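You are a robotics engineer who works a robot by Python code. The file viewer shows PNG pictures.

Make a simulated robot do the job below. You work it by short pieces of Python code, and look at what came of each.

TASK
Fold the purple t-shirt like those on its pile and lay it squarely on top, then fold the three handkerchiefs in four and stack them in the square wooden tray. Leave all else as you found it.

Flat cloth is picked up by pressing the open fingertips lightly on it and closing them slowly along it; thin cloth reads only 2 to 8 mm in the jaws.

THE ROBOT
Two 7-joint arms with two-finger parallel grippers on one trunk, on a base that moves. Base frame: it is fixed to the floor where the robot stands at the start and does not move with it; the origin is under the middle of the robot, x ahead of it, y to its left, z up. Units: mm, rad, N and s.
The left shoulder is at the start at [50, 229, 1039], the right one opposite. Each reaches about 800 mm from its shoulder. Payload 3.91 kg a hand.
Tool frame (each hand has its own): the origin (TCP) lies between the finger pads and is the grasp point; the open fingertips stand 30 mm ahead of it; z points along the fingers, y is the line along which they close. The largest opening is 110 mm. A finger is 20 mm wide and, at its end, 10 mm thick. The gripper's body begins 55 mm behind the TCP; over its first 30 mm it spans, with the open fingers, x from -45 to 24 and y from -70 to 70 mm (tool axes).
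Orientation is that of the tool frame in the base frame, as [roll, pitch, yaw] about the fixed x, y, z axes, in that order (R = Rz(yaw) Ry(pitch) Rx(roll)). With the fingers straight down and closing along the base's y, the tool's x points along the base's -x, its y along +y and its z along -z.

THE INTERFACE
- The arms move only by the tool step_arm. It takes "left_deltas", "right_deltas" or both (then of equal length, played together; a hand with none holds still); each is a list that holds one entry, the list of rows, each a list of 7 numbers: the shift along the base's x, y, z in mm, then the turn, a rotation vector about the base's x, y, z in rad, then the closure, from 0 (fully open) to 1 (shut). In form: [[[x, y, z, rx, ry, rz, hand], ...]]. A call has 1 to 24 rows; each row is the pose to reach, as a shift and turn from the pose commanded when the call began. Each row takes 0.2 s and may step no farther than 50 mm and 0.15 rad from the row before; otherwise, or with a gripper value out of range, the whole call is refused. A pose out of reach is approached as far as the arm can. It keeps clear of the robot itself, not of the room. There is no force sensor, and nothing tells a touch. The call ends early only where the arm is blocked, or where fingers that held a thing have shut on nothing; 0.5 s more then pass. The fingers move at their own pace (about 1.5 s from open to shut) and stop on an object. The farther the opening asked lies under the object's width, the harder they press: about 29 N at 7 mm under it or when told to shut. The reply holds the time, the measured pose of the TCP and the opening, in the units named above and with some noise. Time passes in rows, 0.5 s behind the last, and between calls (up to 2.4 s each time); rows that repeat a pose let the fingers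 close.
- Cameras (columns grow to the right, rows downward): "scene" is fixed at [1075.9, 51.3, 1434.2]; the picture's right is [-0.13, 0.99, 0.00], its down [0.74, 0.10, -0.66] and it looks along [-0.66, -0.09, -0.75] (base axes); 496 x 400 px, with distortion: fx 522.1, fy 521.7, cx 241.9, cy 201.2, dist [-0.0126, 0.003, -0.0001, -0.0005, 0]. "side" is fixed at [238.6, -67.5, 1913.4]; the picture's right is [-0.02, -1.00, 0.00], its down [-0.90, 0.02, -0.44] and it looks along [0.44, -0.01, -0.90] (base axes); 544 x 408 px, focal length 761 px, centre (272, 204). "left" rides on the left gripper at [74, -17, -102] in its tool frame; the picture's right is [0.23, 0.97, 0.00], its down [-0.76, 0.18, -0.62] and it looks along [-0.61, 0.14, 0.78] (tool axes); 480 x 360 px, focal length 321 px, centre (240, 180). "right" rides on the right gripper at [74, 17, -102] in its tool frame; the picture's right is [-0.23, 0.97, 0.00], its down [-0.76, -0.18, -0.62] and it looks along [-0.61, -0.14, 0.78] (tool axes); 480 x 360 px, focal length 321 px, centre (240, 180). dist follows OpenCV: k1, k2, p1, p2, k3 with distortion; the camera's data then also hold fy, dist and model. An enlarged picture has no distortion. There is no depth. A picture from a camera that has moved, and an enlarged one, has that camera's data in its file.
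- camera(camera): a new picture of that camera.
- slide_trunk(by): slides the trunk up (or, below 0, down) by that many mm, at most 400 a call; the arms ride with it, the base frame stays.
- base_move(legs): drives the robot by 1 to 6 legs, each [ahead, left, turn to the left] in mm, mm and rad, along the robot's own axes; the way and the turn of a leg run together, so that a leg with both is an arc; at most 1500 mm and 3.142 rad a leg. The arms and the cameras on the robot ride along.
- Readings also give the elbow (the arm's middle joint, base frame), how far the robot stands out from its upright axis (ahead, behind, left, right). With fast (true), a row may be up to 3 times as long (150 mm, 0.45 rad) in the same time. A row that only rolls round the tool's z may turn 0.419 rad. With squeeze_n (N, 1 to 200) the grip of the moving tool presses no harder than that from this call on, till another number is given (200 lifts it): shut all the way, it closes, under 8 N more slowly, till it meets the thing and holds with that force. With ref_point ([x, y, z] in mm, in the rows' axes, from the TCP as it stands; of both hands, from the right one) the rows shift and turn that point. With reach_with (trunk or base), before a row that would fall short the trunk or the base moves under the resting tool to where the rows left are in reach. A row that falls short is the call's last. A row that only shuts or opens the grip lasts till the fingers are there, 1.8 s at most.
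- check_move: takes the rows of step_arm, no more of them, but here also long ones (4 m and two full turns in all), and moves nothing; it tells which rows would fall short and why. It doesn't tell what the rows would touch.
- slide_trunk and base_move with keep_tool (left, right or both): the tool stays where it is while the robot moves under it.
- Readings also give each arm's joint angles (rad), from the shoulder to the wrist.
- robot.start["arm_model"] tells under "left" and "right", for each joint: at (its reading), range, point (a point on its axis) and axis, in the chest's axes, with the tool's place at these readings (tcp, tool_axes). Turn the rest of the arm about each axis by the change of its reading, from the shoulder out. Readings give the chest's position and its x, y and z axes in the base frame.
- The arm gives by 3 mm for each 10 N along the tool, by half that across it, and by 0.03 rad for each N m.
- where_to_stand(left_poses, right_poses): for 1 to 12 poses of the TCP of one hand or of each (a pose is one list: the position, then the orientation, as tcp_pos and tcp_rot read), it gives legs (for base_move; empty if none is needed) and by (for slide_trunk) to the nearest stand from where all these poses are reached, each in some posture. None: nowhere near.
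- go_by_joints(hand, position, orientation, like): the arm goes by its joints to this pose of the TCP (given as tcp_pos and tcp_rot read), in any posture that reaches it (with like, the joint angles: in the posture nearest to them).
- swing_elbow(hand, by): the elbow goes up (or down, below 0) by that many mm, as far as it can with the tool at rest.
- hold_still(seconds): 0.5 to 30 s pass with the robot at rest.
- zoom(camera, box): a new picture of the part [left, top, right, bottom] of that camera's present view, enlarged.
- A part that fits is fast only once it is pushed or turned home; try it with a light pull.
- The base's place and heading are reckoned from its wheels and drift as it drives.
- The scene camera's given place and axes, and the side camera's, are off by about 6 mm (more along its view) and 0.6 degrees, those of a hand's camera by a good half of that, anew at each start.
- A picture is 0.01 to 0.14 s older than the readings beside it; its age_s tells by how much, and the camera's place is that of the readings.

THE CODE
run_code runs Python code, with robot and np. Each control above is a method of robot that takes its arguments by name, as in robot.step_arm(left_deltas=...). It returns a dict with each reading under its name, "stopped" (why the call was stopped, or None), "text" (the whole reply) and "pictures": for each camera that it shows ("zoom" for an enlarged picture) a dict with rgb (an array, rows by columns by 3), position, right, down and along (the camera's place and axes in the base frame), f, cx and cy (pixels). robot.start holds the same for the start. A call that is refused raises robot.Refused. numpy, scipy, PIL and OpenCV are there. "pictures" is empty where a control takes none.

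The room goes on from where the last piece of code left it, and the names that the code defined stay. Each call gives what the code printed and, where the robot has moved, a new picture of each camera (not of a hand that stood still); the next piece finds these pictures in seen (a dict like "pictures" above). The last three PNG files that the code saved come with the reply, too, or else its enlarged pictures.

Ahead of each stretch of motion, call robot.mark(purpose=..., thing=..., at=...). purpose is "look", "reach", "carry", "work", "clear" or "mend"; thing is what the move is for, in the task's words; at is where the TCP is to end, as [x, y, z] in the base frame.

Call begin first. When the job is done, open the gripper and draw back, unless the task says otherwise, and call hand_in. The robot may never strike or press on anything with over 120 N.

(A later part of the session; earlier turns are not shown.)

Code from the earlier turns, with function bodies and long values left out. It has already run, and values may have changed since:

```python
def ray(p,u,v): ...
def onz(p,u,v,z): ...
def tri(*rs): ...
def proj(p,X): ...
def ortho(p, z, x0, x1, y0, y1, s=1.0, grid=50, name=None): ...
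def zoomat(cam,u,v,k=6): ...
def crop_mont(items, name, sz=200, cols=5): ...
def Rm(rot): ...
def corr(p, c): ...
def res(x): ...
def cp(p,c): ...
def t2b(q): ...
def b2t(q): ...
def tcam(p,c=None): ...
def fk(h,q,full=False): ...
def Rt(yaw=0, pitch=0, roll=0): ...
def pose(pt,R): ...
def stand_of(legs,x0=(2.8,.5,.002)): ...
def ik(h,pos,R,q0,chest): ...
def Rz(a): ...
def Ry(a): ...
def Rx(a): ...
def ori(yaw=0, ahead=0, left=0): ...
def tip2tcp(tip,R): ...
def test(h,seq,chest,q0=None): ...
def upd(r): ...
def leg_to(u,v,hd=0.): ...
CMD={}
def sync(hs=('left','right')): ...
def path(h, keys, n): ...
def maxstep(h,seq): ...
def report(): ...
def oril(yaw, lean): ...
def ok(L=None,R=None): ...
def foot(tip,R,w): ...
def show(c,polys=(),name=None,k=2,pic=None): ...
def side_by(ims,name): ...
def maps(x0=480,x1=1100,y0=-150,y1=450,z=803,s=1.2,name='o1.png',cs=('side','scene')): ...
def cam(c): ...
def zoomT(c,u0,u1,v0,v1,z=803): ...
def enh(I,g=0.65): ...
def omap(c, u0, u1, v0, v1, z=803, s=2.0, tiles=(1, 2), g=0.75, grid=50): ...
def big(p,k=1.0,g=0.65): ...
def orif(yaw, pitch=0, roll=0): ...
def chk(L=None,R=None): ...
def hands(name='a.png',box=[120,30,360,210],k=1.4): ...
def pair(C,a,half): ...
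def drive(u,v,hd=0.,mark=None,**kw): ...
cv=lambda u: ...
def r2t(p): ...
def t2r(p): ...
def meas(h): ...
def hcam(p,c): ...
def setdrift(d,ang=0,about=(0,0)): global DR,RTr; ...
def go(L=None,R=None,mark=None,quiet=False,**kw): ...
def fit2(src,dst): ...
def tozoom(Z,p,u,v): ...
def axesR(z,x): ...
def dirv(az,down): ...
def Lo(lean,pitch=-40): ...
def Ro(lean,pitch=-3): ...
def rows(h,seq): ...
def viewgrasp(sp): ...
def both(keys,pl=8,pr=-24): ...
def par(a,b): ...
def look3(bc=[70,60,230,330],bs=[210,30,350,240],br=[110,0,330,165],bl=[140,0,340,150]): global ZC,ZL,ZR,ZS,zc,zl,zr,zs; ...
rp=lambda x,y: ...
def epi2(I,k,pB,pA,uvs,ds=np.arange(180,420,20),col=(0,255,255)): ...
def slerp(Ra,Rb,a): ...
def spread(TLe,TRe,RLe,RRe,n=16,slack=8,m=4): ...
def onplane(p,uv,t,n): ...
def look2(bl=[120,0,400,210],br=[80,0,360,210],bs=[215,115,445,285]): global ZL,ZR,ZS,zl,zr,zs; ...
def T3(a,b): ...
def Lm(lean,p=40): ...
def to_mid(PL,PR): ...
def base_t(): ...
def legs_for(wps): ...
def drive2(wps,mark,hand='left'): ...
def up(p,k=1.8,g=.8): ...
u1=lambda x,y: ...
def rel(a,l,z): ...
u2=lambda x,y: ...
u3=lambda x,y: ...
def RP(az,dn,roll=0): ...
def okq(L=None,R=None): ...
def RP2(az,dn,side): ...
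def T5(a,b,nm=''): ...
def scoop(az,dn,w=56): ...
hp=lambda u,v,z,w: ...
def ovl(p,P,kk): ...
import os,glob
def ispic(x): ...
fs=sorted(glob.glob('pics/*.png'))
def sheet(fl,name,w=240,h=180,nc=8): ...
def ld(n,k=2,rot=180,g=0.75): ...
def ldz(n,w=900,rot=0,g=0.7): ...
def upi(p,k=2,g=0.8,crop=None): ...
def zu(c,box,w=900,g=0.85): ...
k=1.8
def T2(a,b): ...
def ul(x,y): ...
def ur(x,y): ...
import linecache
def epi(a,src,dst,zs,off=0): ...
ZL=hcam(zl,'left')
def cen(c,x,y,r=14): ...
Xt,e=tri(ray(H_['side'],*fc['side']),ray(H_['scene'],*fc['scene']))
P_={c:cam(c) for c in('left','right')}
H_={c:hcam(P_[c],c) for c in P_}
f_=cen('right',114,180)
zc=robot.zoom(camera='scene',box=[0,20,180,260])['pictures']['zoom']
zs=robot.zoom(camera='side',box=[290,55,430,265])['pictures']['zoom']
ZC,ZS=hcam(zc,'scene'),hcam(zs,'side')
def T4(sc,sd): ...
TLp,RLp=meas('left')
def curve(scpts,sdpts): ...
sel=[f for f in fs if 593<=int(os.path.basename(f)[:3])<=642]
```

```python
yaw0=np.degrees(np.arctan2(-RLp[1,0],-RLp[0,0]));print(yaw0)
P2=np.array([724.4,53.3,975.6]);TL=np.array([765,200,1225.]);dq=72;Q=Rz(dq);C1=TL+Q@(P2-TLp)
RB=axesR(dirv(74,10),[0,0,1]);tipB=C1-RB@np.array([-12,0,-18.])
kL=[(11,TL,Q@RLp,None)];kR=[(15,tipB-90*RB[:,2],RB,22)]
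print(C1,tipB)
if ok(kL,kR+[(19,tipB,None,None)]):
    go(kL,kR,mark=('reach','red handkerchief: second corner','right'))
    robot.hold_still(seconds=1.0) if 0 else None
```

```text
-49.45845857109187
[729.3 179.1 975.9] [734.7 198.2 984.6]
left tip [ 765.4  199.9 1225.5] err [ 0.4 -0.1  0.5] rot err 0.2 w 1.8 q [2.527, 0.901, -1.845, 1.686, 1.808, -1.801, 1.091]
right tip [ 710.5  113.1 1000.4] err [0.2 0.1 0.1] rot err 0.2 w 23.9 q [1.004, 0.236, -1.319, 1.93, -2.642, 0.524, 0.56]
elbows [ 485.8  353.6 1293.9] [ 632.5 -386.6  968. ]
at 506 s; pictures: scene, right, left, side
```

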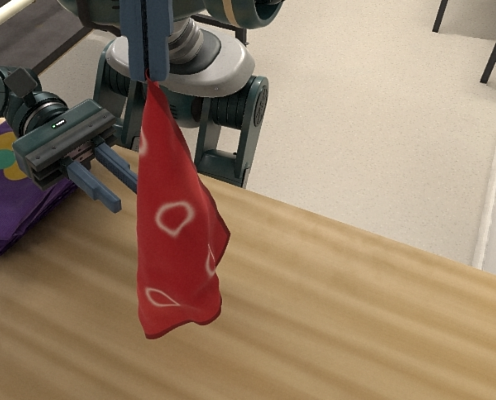

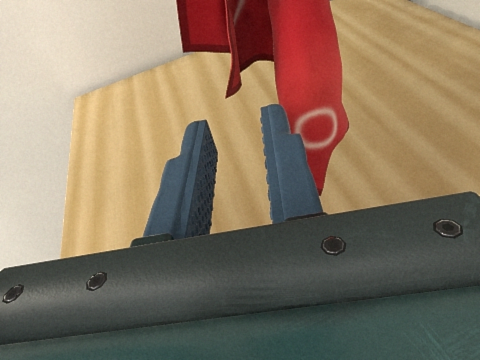

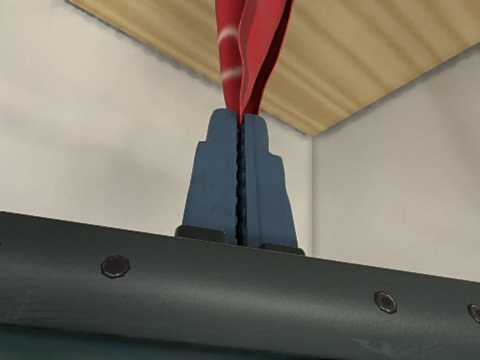

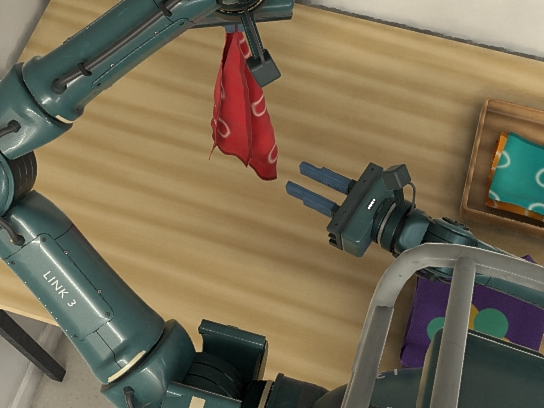

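```python
zr=robot.zoom(camera='right',box=[160,0,320,120])['pictures']['zoom'];zs=robot.zoom(camera='side',box=[180,100,300,190])['pictures']['zoom']
zr=robot.zoom(camera='right',box=[160,0,320,120])['pictures']['zoom']
ZR,ZS=hcam(zr,'right'),hcam(zs,'side');side_by([big(zr,1.8),big(zs,1.8)],'a.png')
```

```text
at 507 s; pictures: a.png
```

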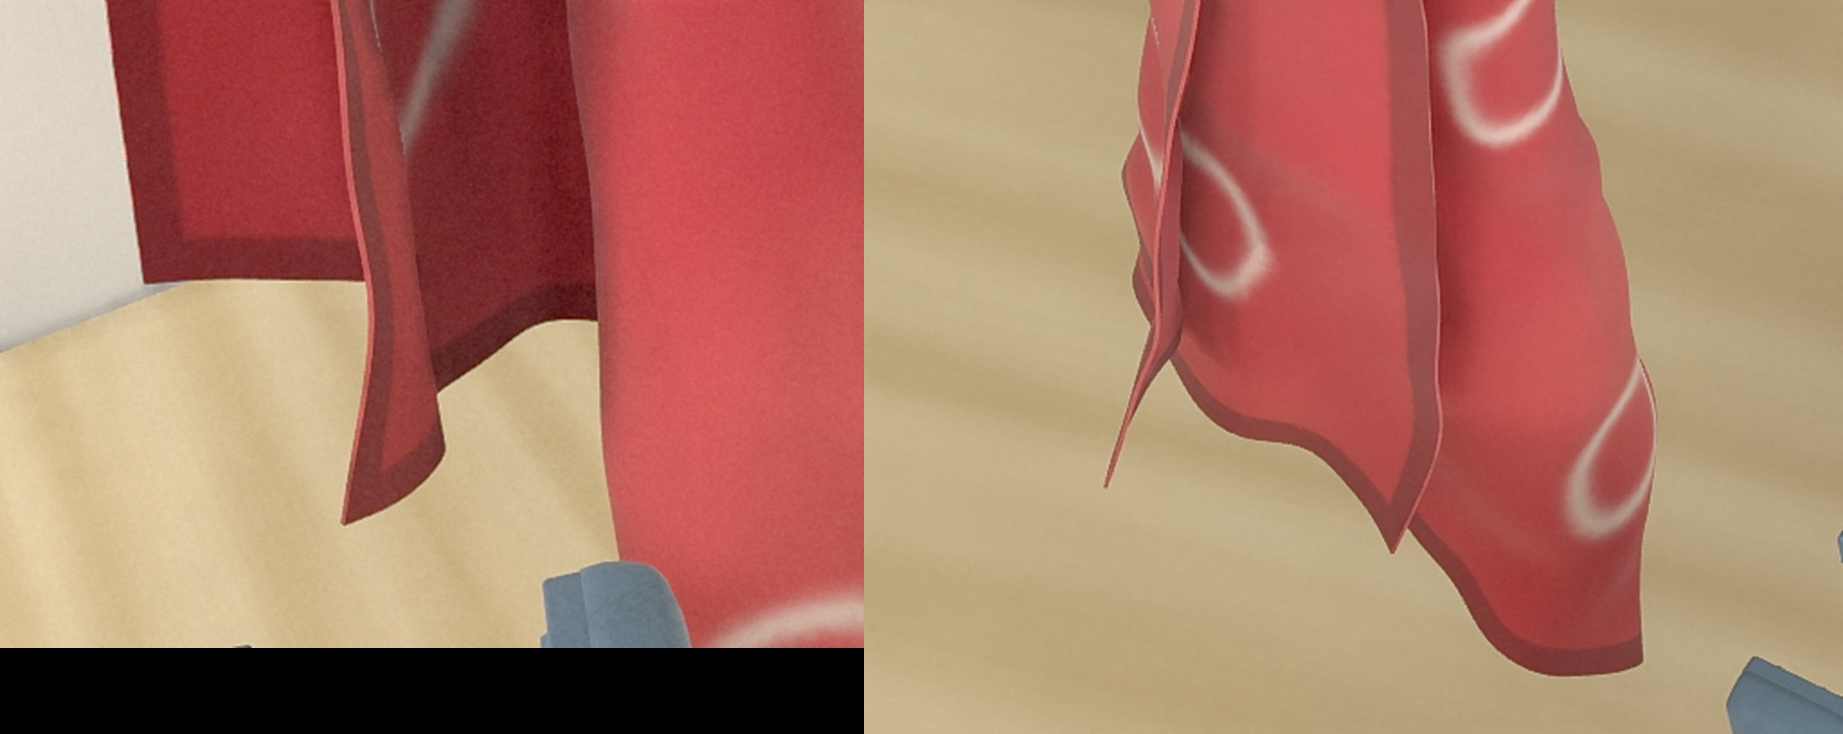

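```python
def T5(a,b): X,e=tri(ray(ZR,a[0]/k,a[1]/k),ray(ZS,(b[0]-864)/k,b[1]/k));return X,e
t,R_=meas('right')
X2,e=T5((343,524),(1393,553));print('P2',X2,e,(X2-t)@R_)
X1,e=T5((145,283),(1106,488));print('P1',X1,e,(X1-t)@R_)
def curve2(apts,sd):
    sd=np.array(sd,float);tt=np.linspace(0,len(sd)-1,200);S=np.stack([np.interp(tt,range(len(sd)),sd[:,i]) for i in(0,1)],1)
    for a in apts:
        r_=[T5(a,b) for b in S];i=np.argmin([e[0] for _,e in r_]);print('  ',a,r_[i][0],r_[i][1],((r_[i][0]-t)@R_).round(1))
print('hem');curve2([(355,440),(368,350),(362,270),(342,150),(333,20)],[(1393,553),(1420,505),(1441,440),(1438,300),(1432,120),(1420,0)])
print('low');curve2([(400,500),(440,465),(440,400)],[(1393,553),(1360,500),(1320,455),(1280,440),(1230,432),(1190,395),(1170,360)])
# fingertip check in the side camera
for s in(1,-1):
    ft=t+R_@np.array([10,s*12,0.]);print(proj(ZS,ft)[0]*k+[864,0],proj(ZR,ft)[0]*k)
```

```text
P2 [718.8 178.1 979.2] [0.5, 0.5] [ -9.6 -10.1  67.5]
P1 [708.6 224.5 995.1] [0.6, 0.6] [ 13.5 -32.6 105.8]
hem
   (355, 440) [722.3 174.6 991.1] [0.0, 0.0] [ 1.7 -5.7 63. ]
   (368, 350) [ 726.2  172.6 1002. ] [0.0, 0.0] [12.3 -1.3 60.3]
   (362, 270) [ 727.7  171.8 1011.2] [0.1, 0.1] [21.2  0.3 58.3]
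   (342, 150) [ 729.   172.1 1023.6] [0.0, 0.0] [33.6  1.6 56.8]
   (333, 20) [ 731.5  172.8 1035.2] [0.1, 0.1] [45.2  3.8 56.1]
low
   (400, 500) [727.  184.7 974.9] [0.1, 0.1] [-12.4  -4.   76.7]
   (440, 465) [734.8 193.3 972.1] [0.0, 0.0] [-13.3   1.1  87.4]
   (440, 400) [741.8 217.6 966.8] [0.0, 0.0] [-14.1   1.1 113.2]
[1785.8  549.4] [511.5 586. ]
[1707.4  659.9] [236.5 645.9]
at 507 s; pictures: none, as the robot has not moved
```

```python
z2=robot.zoom(camera='side',box=[235,135,335,210])['pictures']['zoom'];Z2=hcam(z2,'side')
pl=[[t+R_@np.array([a,s*13.7,b]) for a,b in((10,-25),(10,0),(-10,0),(-10,-25))] for s in(1,-1)]
enh(show('side',pl,k=2.2,pic=z2),.7).save('a.png')
```

```text
at 507 s; pictures: a.png
```

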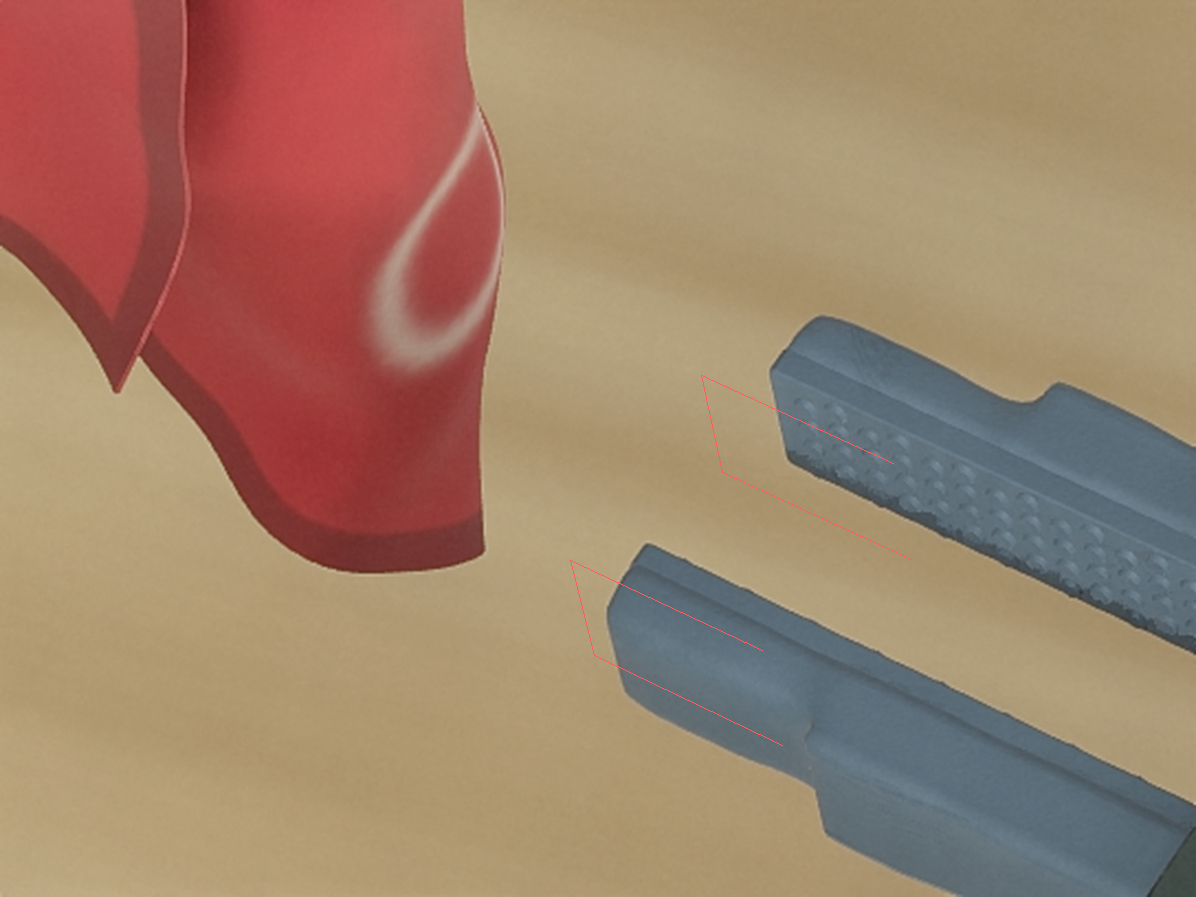

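```python
def T5(a,b): X,e=tri(ray(ZR,(a[0]-15)/k,a[1]/k),ray(ZS,(b[0]-864-49)/k,(b[1]+7)/k));return X,e
X2,e=T5((343,524),(1393,553));print('P2',X2,e,(X2-t)@R_)
X1,e=T5((145,283),(1106,488));print('P1',X1,e,(X1-t)@R_)
print('hem');curve2([(355,440),(368,350),(362,270)],[(1393,553),(1420,505),(1441,440),(1438,300),(1432,120),(1420,0)])
print('low');curve2([(400,500),(440,465),(440,400)],[(1393,553),(1360,500),(1320,455),(1280,440),(1230,432),(1190,395),(1170,360)])
```

```text
P2 [717.8 186.6 974.4] [0.3, 0.3] [-12.9 -13.4  76.1]
P1 [706.8 232.7 992.1] [0.4, 0.4] [ 11.8 -36.6 113.6]
hem
   (355, 440) [721.6 182.7 987. ] [0.0, 0.0] [-1.  -8.6 71.2]
   (368, 350) [725.9 180.8 998.3] [0.0, 0.0] [10.  -3.9 68.6]
   (362, 270) [ 727.7  180.3 1007.7] [0.1, 0.1] [19.3 -2.1 67. ]
low
   (400, 500) [726.6 194.  969.7] [0.0, 0.0] [-15.9  -7.   86.3]
   (440, 465) [734.7 203.4 966.6] [0.0, 0.0] [-17.   -1.8  97.9]
   (440, 400) [741.7 228.1 961.5] [0.0, 0.0] [-17.5  -1.9 124.1]
at 507 s; pictures: none, as the robot has not moved
```

```python
RB2=axesR(dirv(72,16),[0,0,1]);tipB=X2-RB2@np.array([-11.5,-6,-16.5])
print((tipB-t)@R_)
kR=[(4,tipB-30*RB2[:,2],RB2,22),(7,tipB,None,22)]
if ok(None,kR): go(None,kR,mark=('reach','red handkerchief: second corner','right'))
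zr=robot.zoom(camera='right',box=[150,30,350,180])['pictures']['zoom'];zs=robot.zoom(camera='side',box=[190,110,300,192])['pictures']['zoom']
side_by([big(zr,1.8),big(zs,1.8)],'a.png')
```

```text
[-3.2 -6.8 93.5]
left tip [ 765.5  199.8 1225.3] err [ 0.5 -0.2  0.3] rot err 0.2 w 1.8 q [2.527, 0.904, -1.845, 1.691, 1.808, -1.799, 1.093]
right tip [729.6 202.4 981.1] err [ 0.3 -0.5  0.2] rot err 0.3 w 23.9 q [1.068, -0.066, -1.36, 1.59, -2.623, 0.585, 0.545]
elbows [ 485.4  354.4 1294.9] [ 642.8 -292.6  984. ]
at 509 s; pictures: scene, right, side, a.png
```

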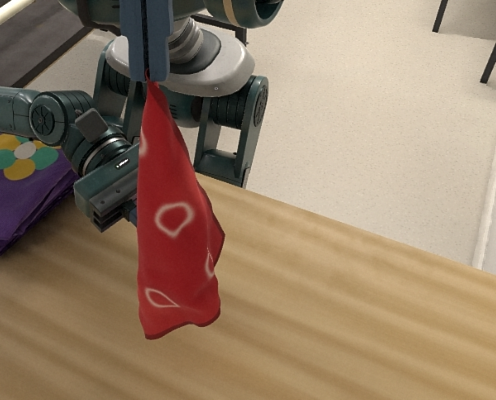

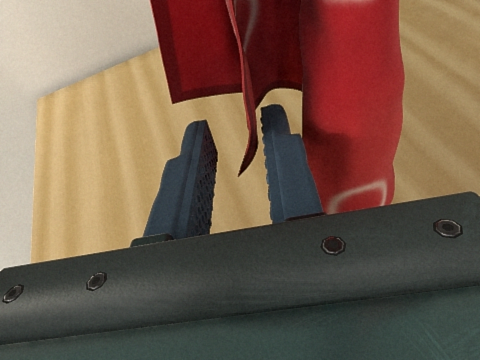

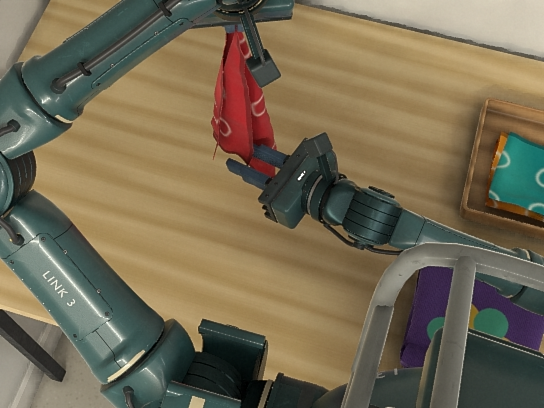

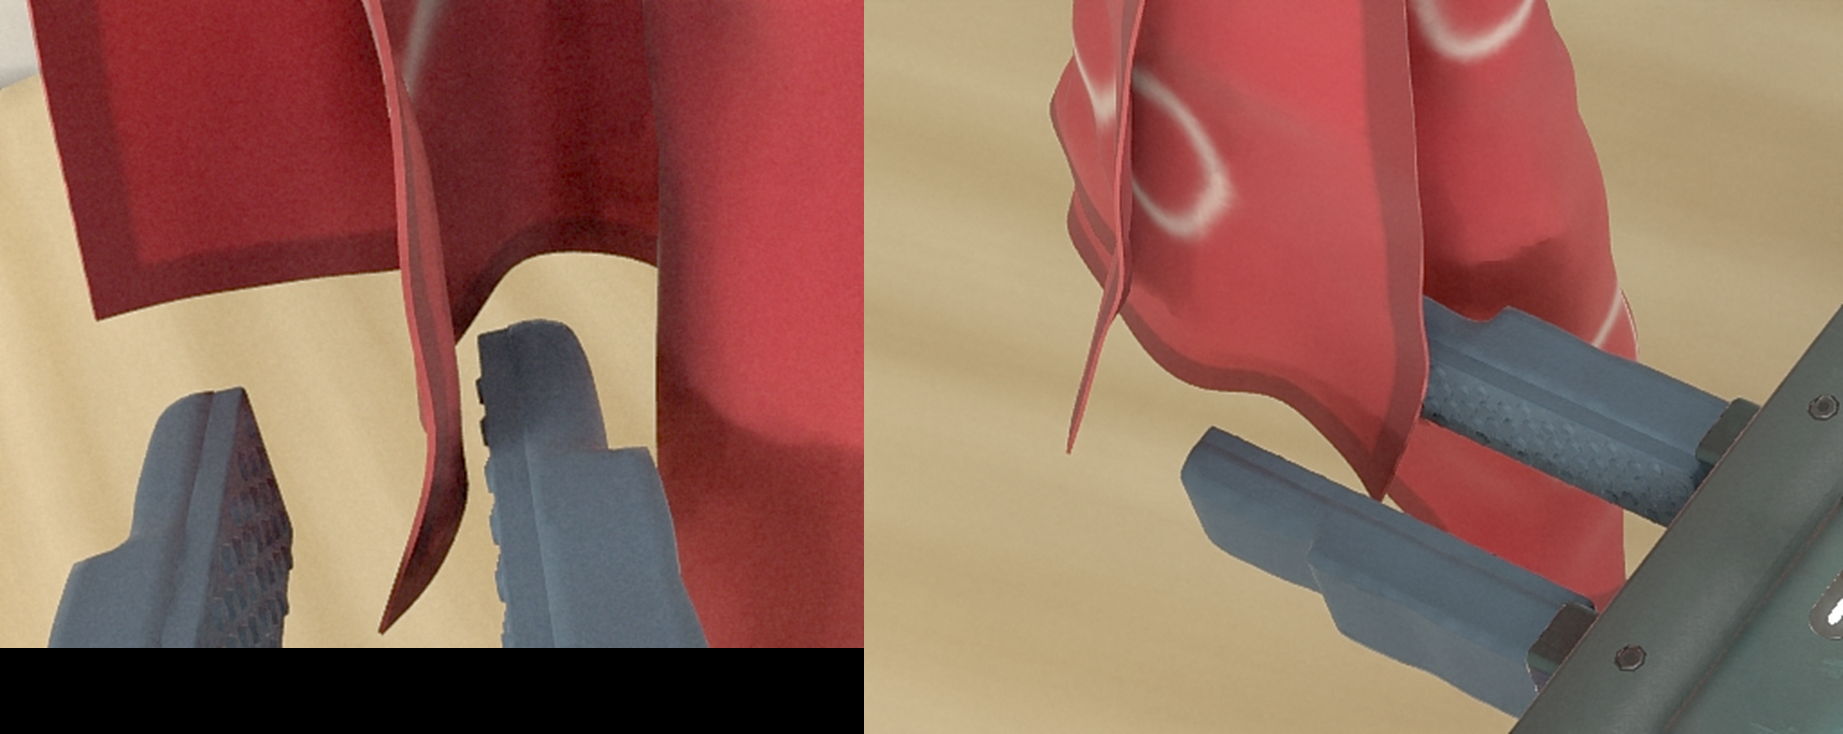

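```python
ZR,ZS=hcam(zr,'right'),hcam(zs,'side');t,R_=meas('right')
def T5(a,b): X,e=tri(ray(ZR,(a[0]-12)/k,a[1]/k),ray(ZS,(b[0]-864-53)/k,(b[1]+8)/k));return X,e
X2,e=T5((382,633),(1382,499));print((X2-t)@R_,e)
print('hem');curve2([(408,560),(428,470),(420,380)],[(1382,499),(1410,440),(1426,380),(1420,250),(1414,120)])
print(proj(ZS,t+R_@np.array([10,-13.7,0]))[0]*k+[864+53,-8])
```

```text
[-10.6  -2.  -19.2] [0.2, 0.2]
hem
   (408, 560) [725.7 179.4 988.7] [0.0, 0.0] [  1.    3.4 -24.3]
   (428, 470) [ 729.8  177.8 1000.7] [0.0, 0.0] [ 12.4   7.8 -27.8]
   (420, 380) [ 731.4  178.1 1010.6] [0.0, 0.0] [ 22.2   9.3 -29.7]
[1207.   432.8]
at 509 s; pictures: none, as the robot has not moved
```

```python
tipC=CMD['right'][0]+R_@np.array([-1,3,-4.])
kR=[(2,tipC,None,14),(4,None,None,0),(5,None,None,0)]
if ok(None,kR): go(None,kR,mark=('reach','red handkerchief: second corner','right'))
zr=robot.zoom(camera='right',box=[150,30,350,180])['pictures']['zoom'];zs=robot.zoom(camera='side',box=[190,110,300,192])['pictures']['zoom']
side_by([big(zr,1.8),big(zs,1.8)],'a.png')
print(np.linalg.norm(CMD['left'][0]-CMD['right'][0]))
for p in(-40,-30,-20,-4):
    prof=[(10,(705,186,1106),Lo(0,p),None),(13,(712,200,1075),Lo(0,p),None),(16,(800,205,1016),Lo(0,p),None),(19,(905,205,932),Lo(0,p),None),(22,(868,200,900),Lo(11,p),None),(24,(755,197,814),Lo(34,p),None)]
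    print(p,okq(L=prof))
```

```text
left tip [ 765.5  199.8 1225.4] err [ 0.5 -0.2  0.4] rot err 0.2 w 1.8 q [2.527, 0.902, -1.845, 1.691, 1.808, -1.799, 1.093]
right tip [731.7 198.3 981.2] err [0.7 0.3 0.1] rot err 0.1 w 1.8 q [1.072, -0.054, -1.36, 1.597, -2.608, 0.583, 0.539]
elbows [ 485.4  354.4 1294.9] [ 643.4 -296.8  985. ]
246.30361917756508
-40 ok
-30 ok
-20 ok
-4 (row 24: the arm would meet the other arm; short by 77.0 mm and 0.175
at 511 s; pictures: scene, right, side, a.png
```

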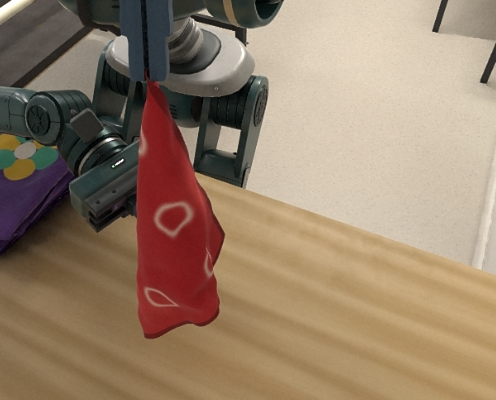

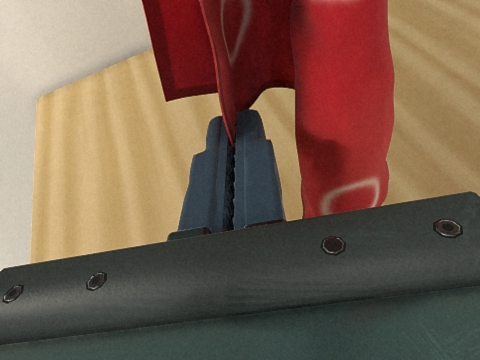

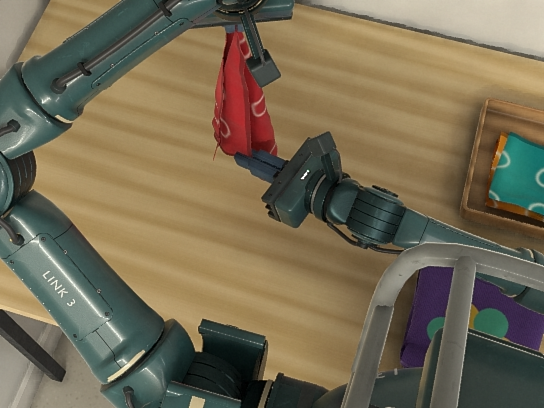

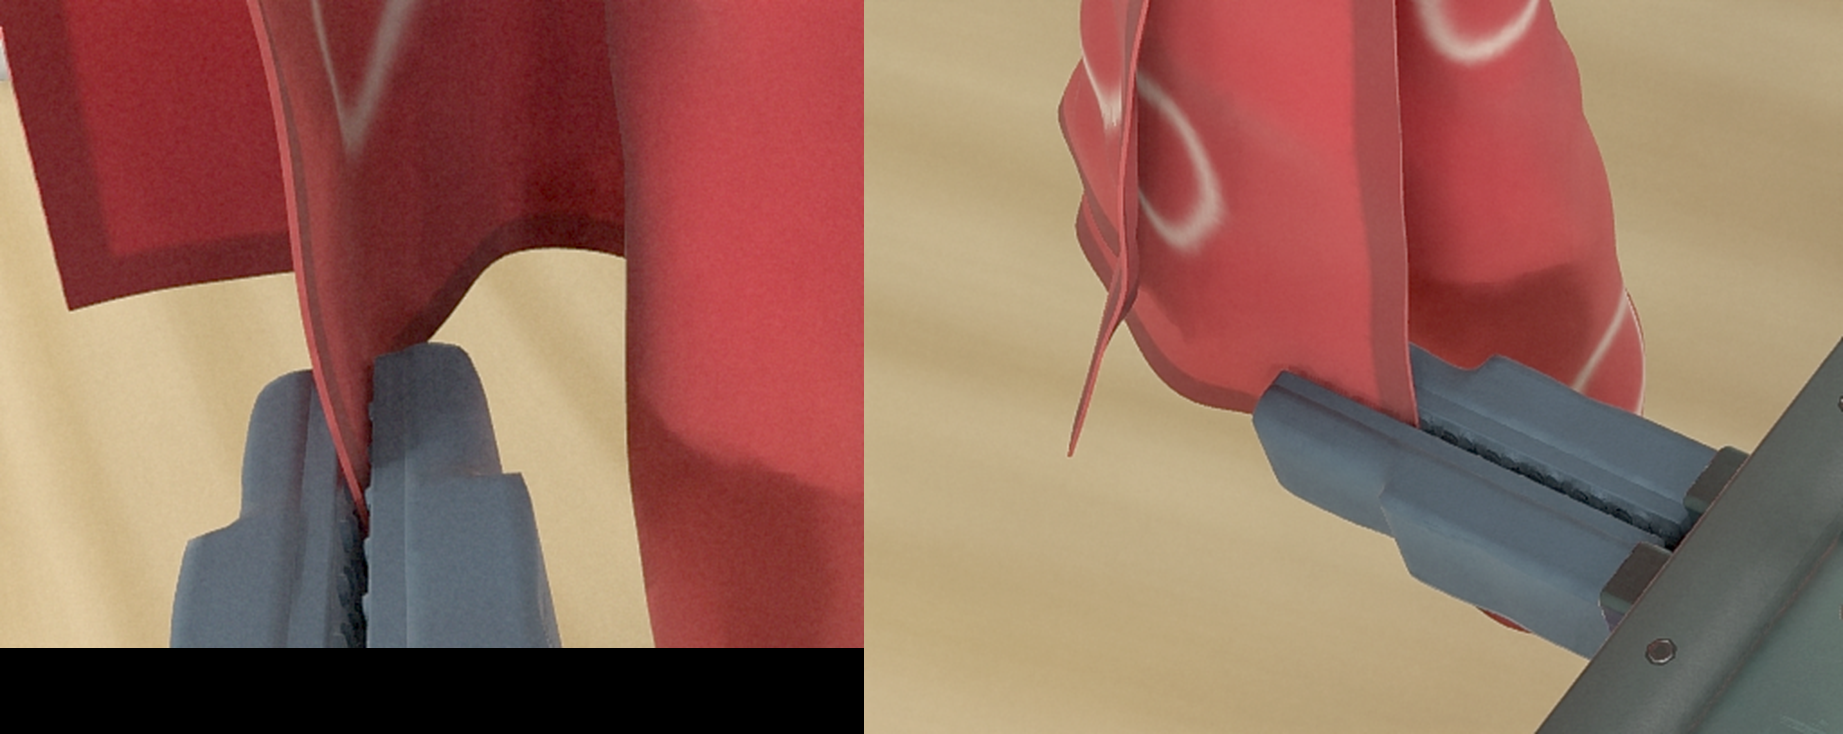

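```python
kL,kR=spread((700,191,1110),(700,-42,1112),Lo(0,-32),Ro(0,-4),n=17,slack=10)
if ok(kL,kR): go(kL,kR,mark=('work','red handkerchief: spread it','right'))
```

```text
left tip [ 700.   190.4 1110.2] err [ 0.  -0.6  0.2] rot err 0.1 w 1.8 q [2.391, 1.29, -1.997, 1.763, 2.351, -1.613, 2.117]
right tip [ 700.3  -42.7 1111.9] err [ 0.3 -0.7 -0.1] rot err 0.2 w 1.8 q [1.927, 0.093, -1.335, 1.482, -1.22, 1.785, -0.068]
elbows [ 437.2  414.2 1197.9] [ 660.7 -341.9 1240.9]
at 515 s; pictures: scene, right, left, side
```

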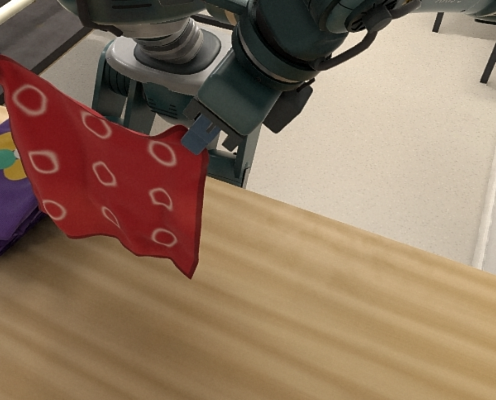

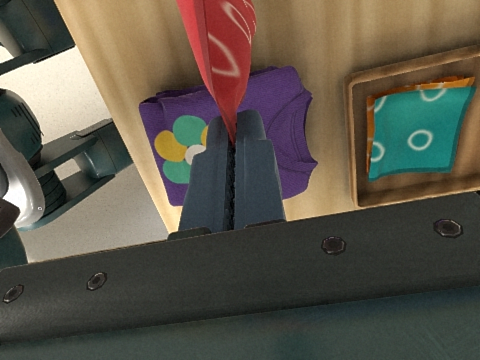

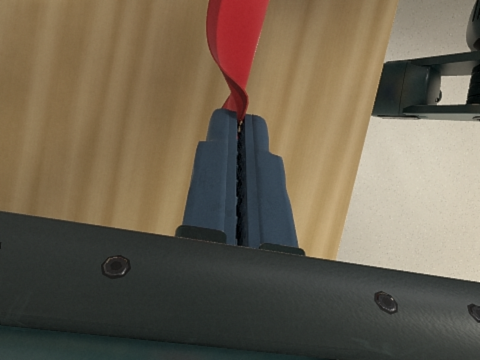

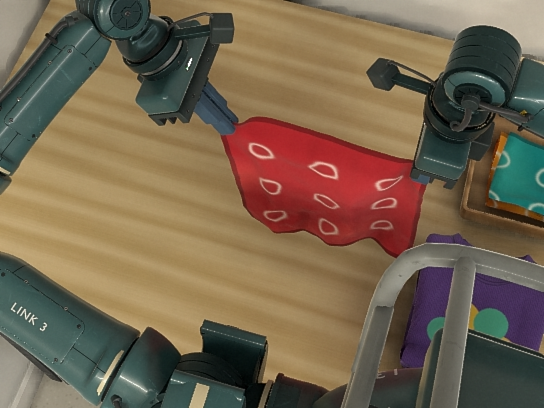

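```python
zc=robot.zoom(camera='scene',box=[0,50,280,290])['pictures']['zoom'];zs=robot.zoom(camera='side',box=[205,95,435,268])['pictures']['zoom']
ZC,ZS=hcam(zc,'scene'),hcam(zs,'side');side_by([big(zc,1.8),big(zs,1.8)],'a.png')
z3=robot.zoom(camera='scene',box=[155,110,235,174])['pictures']['zoom'];z4=robot.zoom(camera='left',box=[180,20,300,140])['pictures']['zoom']
side_by([big(z3,1.8),big(z4,1.8)],'b.png');print(big(zc,1.8).size)
```

```text
(892, 709)
at 517 s; pictures: a.png, b.png
```

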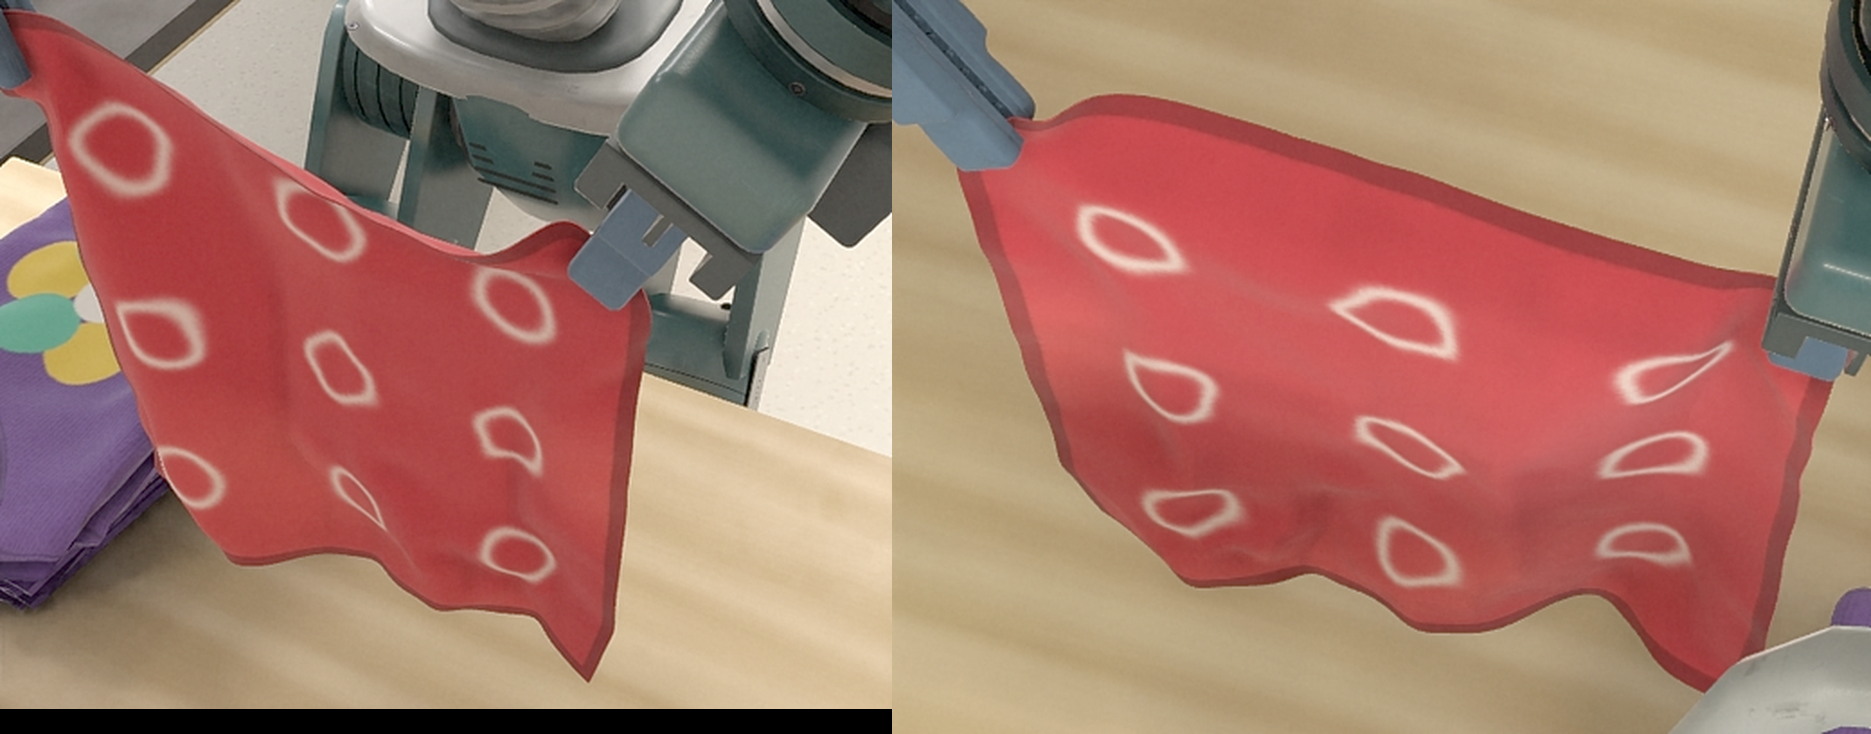

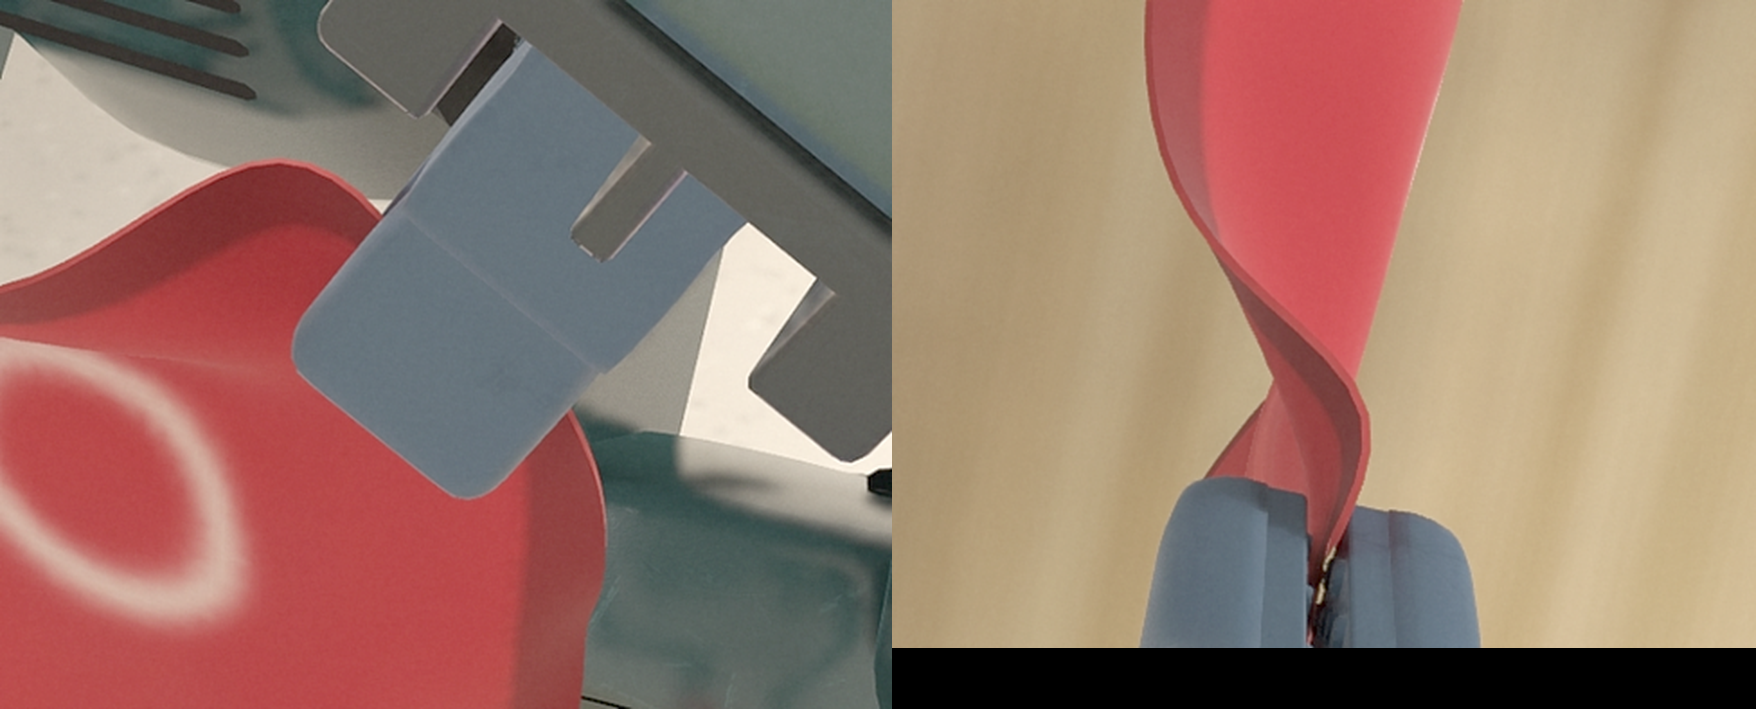

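```python
def T6(sc,sd): X,e=tri(ray(ZC,sc[0]/k,sc[1]/k),ray(ZS,(sd[0]-892)/k,sd[1]/k));return X.round(1),e
rg={'TL':((513,306),(1130,240)),'TM':((321,220),(1398,320)),'TR':((120,150),(1670,378)),'ML':((509,438),(1171,388)),'MM':((341,368),(1410,448)),'MR':((162,332),(1655,455)),'BL':((517,555),(1193,513)),'BM':((358,497),(1417,552)),'BR':((190,478),(1644,543))}
RG={}
for n_,(a,b) in rg.items(): RG[n_]=T6(a,b)[0];print(n_,T6(a,b))
print('lower left corner',T6((588,682),(1062,462)))
print('low wave',T6((540,615),(1195,585)),T6((440,608),(1305,567)),T6((375,558),(1430,632)),T6((235,560),(1595,590)))
print('hem arch',T6((560,222),(1040,122)),T6((480,258),(1110,95)))
print('L tip',meas('left')[0],'proj',proj(ZS,meas('left')[0])[0]*k+[892,0],proj(ZC,meas('left')[0])[0]*k)
```

```text
TL (array([ 699.3,  148.3, 1073.4]), [0.3, 0.3])
TM (array([ 693.5,   66.4, 1077.3]), [0.5, 0.5])
TR (array([ 696.2,  -14.8, 1083. ]), [1.8, 1.8])
ML (array([694.6, 133.9, 994.5]), [0.5, 0.5])
MM (array([693.6,  56.8, 998.4]), [0.2, 0.2])
MR (array([ 710.2,  -16.2, 1003. ]), [0.7, 0.7])
BL (array([691.5, 125.1, 912.4]), [0.4, 0.4])
BM (array([696.5,  49.2, 917.8]), [0.0, 0.0])
BR (array([719.8, -22.1, 920.2]), [0.5, 0.5])
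lower left corner (array([714.6, 174.5, 879. ]), [5.2, 5.2])
low wave (array([686.4, 124.8, 861.5]), [2.1, 2.1]) (array([703.4,  86.9, 866.4]), [0.7, 0.7]) (array([691.7,  41. , 863.9]), [1.8, 1.8]) (array([721.9, -11.6, 869.5]), [0.2, 0.2])
hem arch (array([ 702.7,  174.3, 1122.2]), [1.3, 1.3]) (array([ 721.3,  158. , 1116.3]), [2.8, 2.8])
L tip [ 700.   190.4 1110.2] proj [989.3 137.3] [616.9 261. ]
at 517 s; pictures: none, as the robot has not moved
```

```python
vL,vR=193,-43
prof=[(3,680,1071,0,-38),(5,698,1047,0,-42),(8,762,1033,0,-42),(11,834,989,0,-42),(14,897,935,0,-42)]
kL=[(n,(u,vL,z+6),Lo(le,p),None) for n,u,z,le,p in prof];kR=[(n,(u,vR,z),Ro(le,-4),None) for n,u,z,le,p in prof]
if ok(kL,kR):
    go(kL,kR,mark=('work','red handkerchief: first fold','right'))
    look2(bl=[0,0,480,360],br=[0,0,480,360],bs=[205,55,445,275])
```

```text
left tip [897.2 193.1 941.1] err [0.2 0.1 0.1] rot err 0.4 w 1.8 q [1.621, 0.775, -1.798, 0.824, 2.464, -1.466, 1.513]
right tip [897.4 -43.2 934.4] err [ 0.4 -0.2 -0.6] rot err 0.3 w 1.8 q [1.616, -0.188, -1.564, 0.579, -1.499, 1.56, -0.784]
elbows [ 597.3  327.4 1136. ] [ 670.4 -255.7 1142. ]
at 521 s; pictures: scene, right, left, side, a.png, b.png
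```

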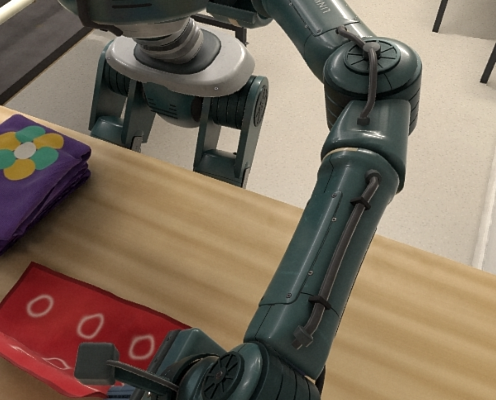

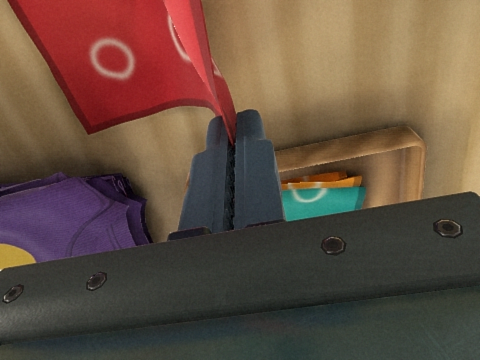

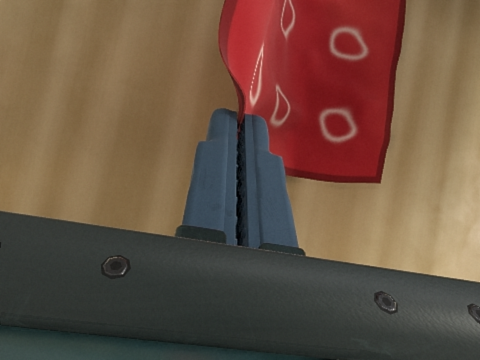

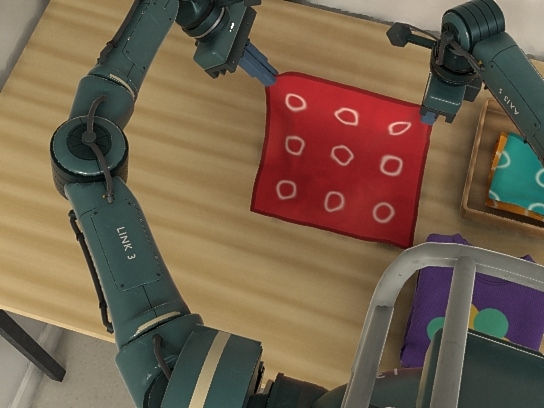

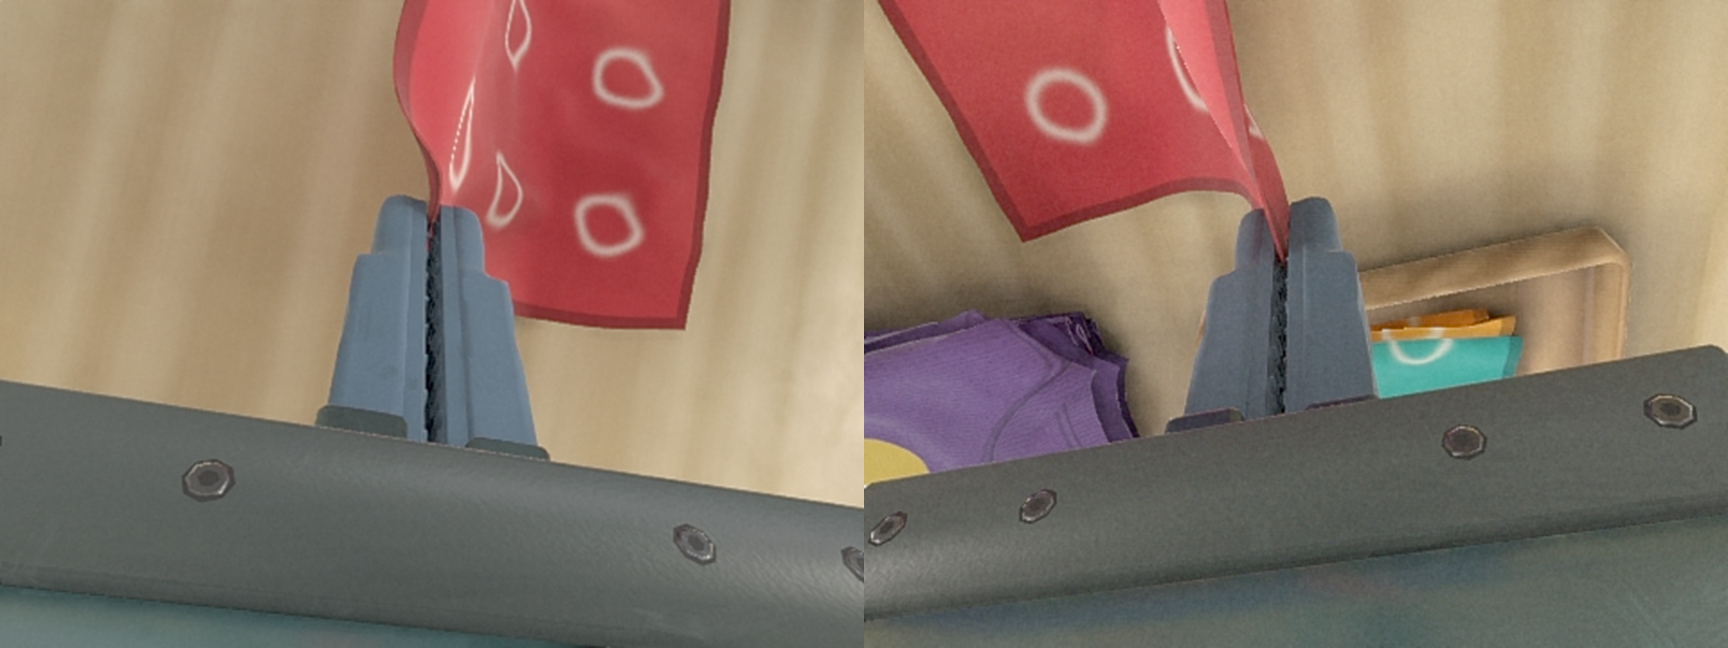

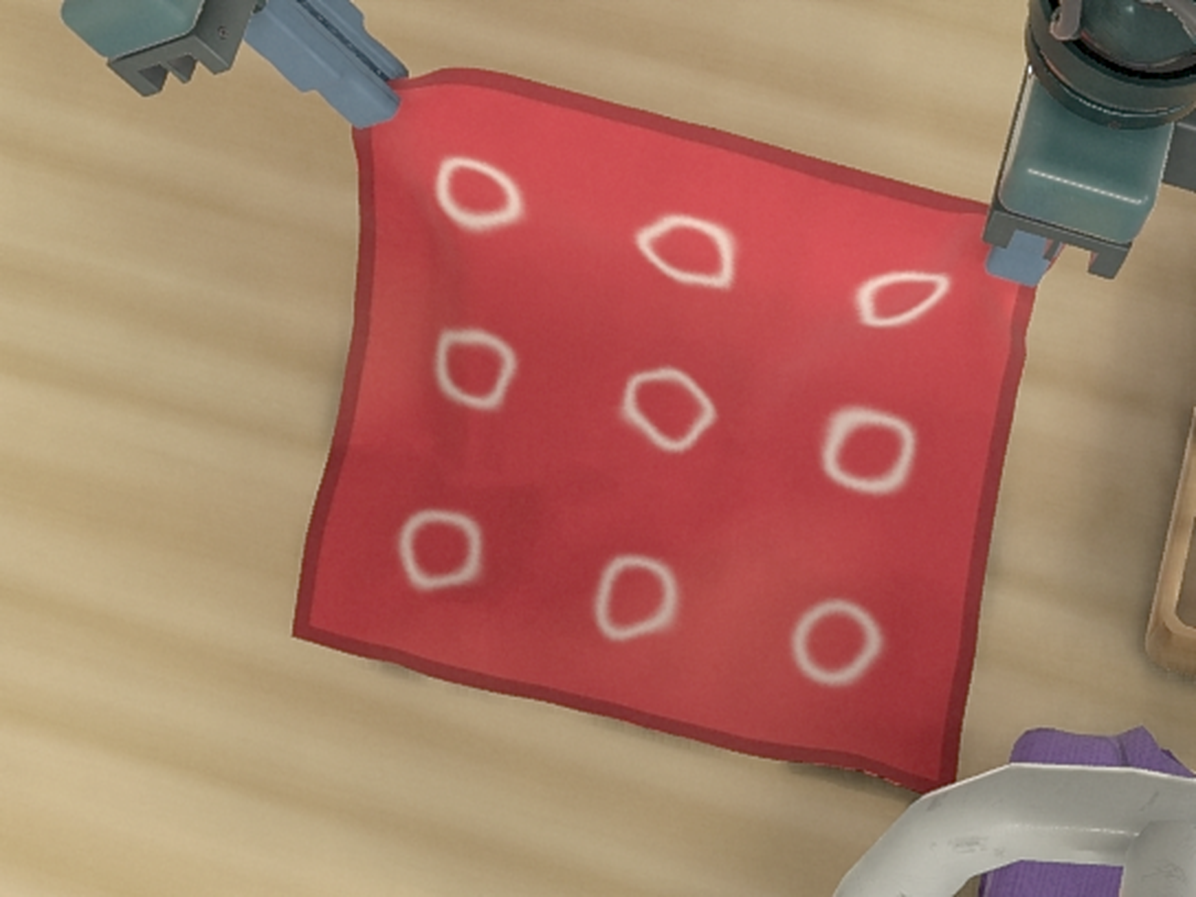

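```python
cL=onz(ZL,685/k,329/k,801);cR=onz(ZR,(1024-864)/k,242/k,800);print(cL,cR,np.linalg.norm(cL-cR))
print('left edge',onz(ZL,520/k,316/k,801),'right edge',onz(ZR,(1120-864)/k,212/k,800))
print('near edge',onz(ZL,728/k,2/k,801),onz(ZR,(880-864)/k,2/k,800))
print('side',onz(ZS,293/2.2,636/2.2,801),onz(ZS,955/2.2,806/2.2,801))
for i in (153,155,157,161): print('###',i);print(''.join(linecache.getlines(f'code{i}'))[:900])
```

```text
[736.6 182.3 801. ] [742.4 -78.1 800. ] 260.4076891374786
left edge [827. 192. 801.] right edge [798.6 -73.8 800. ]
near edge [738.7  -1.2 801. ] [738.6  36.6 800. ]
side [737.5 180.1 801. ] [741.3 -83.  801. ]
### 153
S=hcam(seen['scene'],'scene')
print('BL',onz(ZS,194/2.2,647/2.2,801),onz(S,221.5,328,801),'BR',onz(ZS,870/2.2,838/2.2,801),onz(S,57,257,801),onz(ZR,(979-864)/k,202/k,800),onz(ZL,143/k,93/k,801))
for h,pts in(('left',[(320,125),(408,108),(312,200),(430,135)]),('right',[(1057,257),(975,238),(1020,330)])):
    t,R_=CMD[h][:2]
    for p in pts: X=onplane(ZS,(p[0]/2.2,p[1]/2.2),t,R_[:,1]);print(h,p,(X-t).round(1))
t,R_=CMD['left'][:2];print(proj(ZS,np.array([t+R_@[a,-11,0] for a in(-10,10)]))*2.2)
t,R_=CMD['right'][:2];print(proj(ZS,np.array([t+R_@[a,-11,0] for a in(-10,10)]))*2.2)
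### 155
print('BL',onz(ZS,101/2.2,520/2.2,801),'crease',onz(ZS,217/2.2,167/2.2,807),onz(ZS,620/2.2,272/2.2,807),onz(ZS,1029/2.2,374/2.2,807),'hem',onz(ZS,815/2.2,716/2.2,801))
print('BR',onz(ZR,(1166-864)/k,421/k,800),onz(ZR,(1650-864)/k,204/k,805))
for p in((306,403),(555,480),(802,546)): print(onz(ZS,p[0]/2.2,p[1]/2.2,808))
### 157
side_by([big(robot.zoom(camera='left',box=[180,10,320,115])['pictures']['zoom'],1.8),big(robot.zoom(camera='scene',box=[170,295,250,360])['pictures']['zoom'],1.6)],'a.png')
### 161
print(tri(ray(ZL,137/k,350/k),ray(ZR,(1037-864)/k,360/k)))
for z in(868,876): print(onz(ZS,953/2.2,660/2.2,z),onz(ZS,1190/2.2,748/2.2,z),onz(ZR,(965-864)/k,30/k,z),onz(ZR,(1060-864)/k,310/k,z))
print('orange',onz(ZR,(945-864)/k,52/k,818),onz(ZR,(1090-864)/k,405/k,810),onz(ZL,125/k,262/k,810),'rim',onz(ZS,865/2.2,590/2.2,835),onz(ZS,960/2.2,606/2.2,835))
at 521 s; pictures: none, as the robot has not moved
```

```python
for z in(850,862):
    print(z,[onz(ZR,(a-864)/k,b/k,z).round().tolist() for a,b in((866,335),(975,312),(1040,318),(1088,316))])
def body(t,R):
    return np.array([t+R@np.array([x,y,z]) for x in(-45,24) for y in(-70,70) for z in(-85,-115)])
for le,p in((32,-4),(28,12),(28,16),(24,14),(30,20)):
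    b=body(np.array([760,-67,811.]),Ro(le,p));print(le,p,b[:4].round().tolist())
b=body(np.array([748,168,817.]),Lo(32,-28));print(b[:,2].min())
```

```text
850 [[675.0, -88.0, 850.0], [734.0, -87.0, 850.0], [762.0, -97.0, 850.0], [785.0, -101.0, 850.0]]
862 [[689.0, -82.0, 862.0], [744.0, -81.0, 862.0], [771.0, -91.0, 862.0], [792.0, -95.0, 862.0]]
32 -4 [[657.0, -118.0, 843.0], [642.0, -120.0, 869.0], [776.0, -118.0, 917.0], [760.0, -120.0, 943.0]]
28 12 [[655.0, -93.0, 860.0], [641.0, -87.0, 886.0], [778.0, -93.0, 926.0], [765.0, -87.0, 951.0]]
28 16 [[654.0, -87.0, 861.0], [640.0, -79.0, 887.0], [778.0, -87.0, 927.0], [764.0, -79.0, 952.0]]
24 14 [[658.0, -90.0, 868.0], [646.0, -83.0, 894.0], [786.0, -90.0, 925.0], [774.0, -83.0, 951.0]]
30 20 [[652.0, -80.0, 859.0], [638.0, -70.0, 883.0], [773.0, -80.0, 929.0], [759.0, -70.0, 953.0]]
825.6360727138111
at 521 s; pictures: none, as the robot has not moved
```

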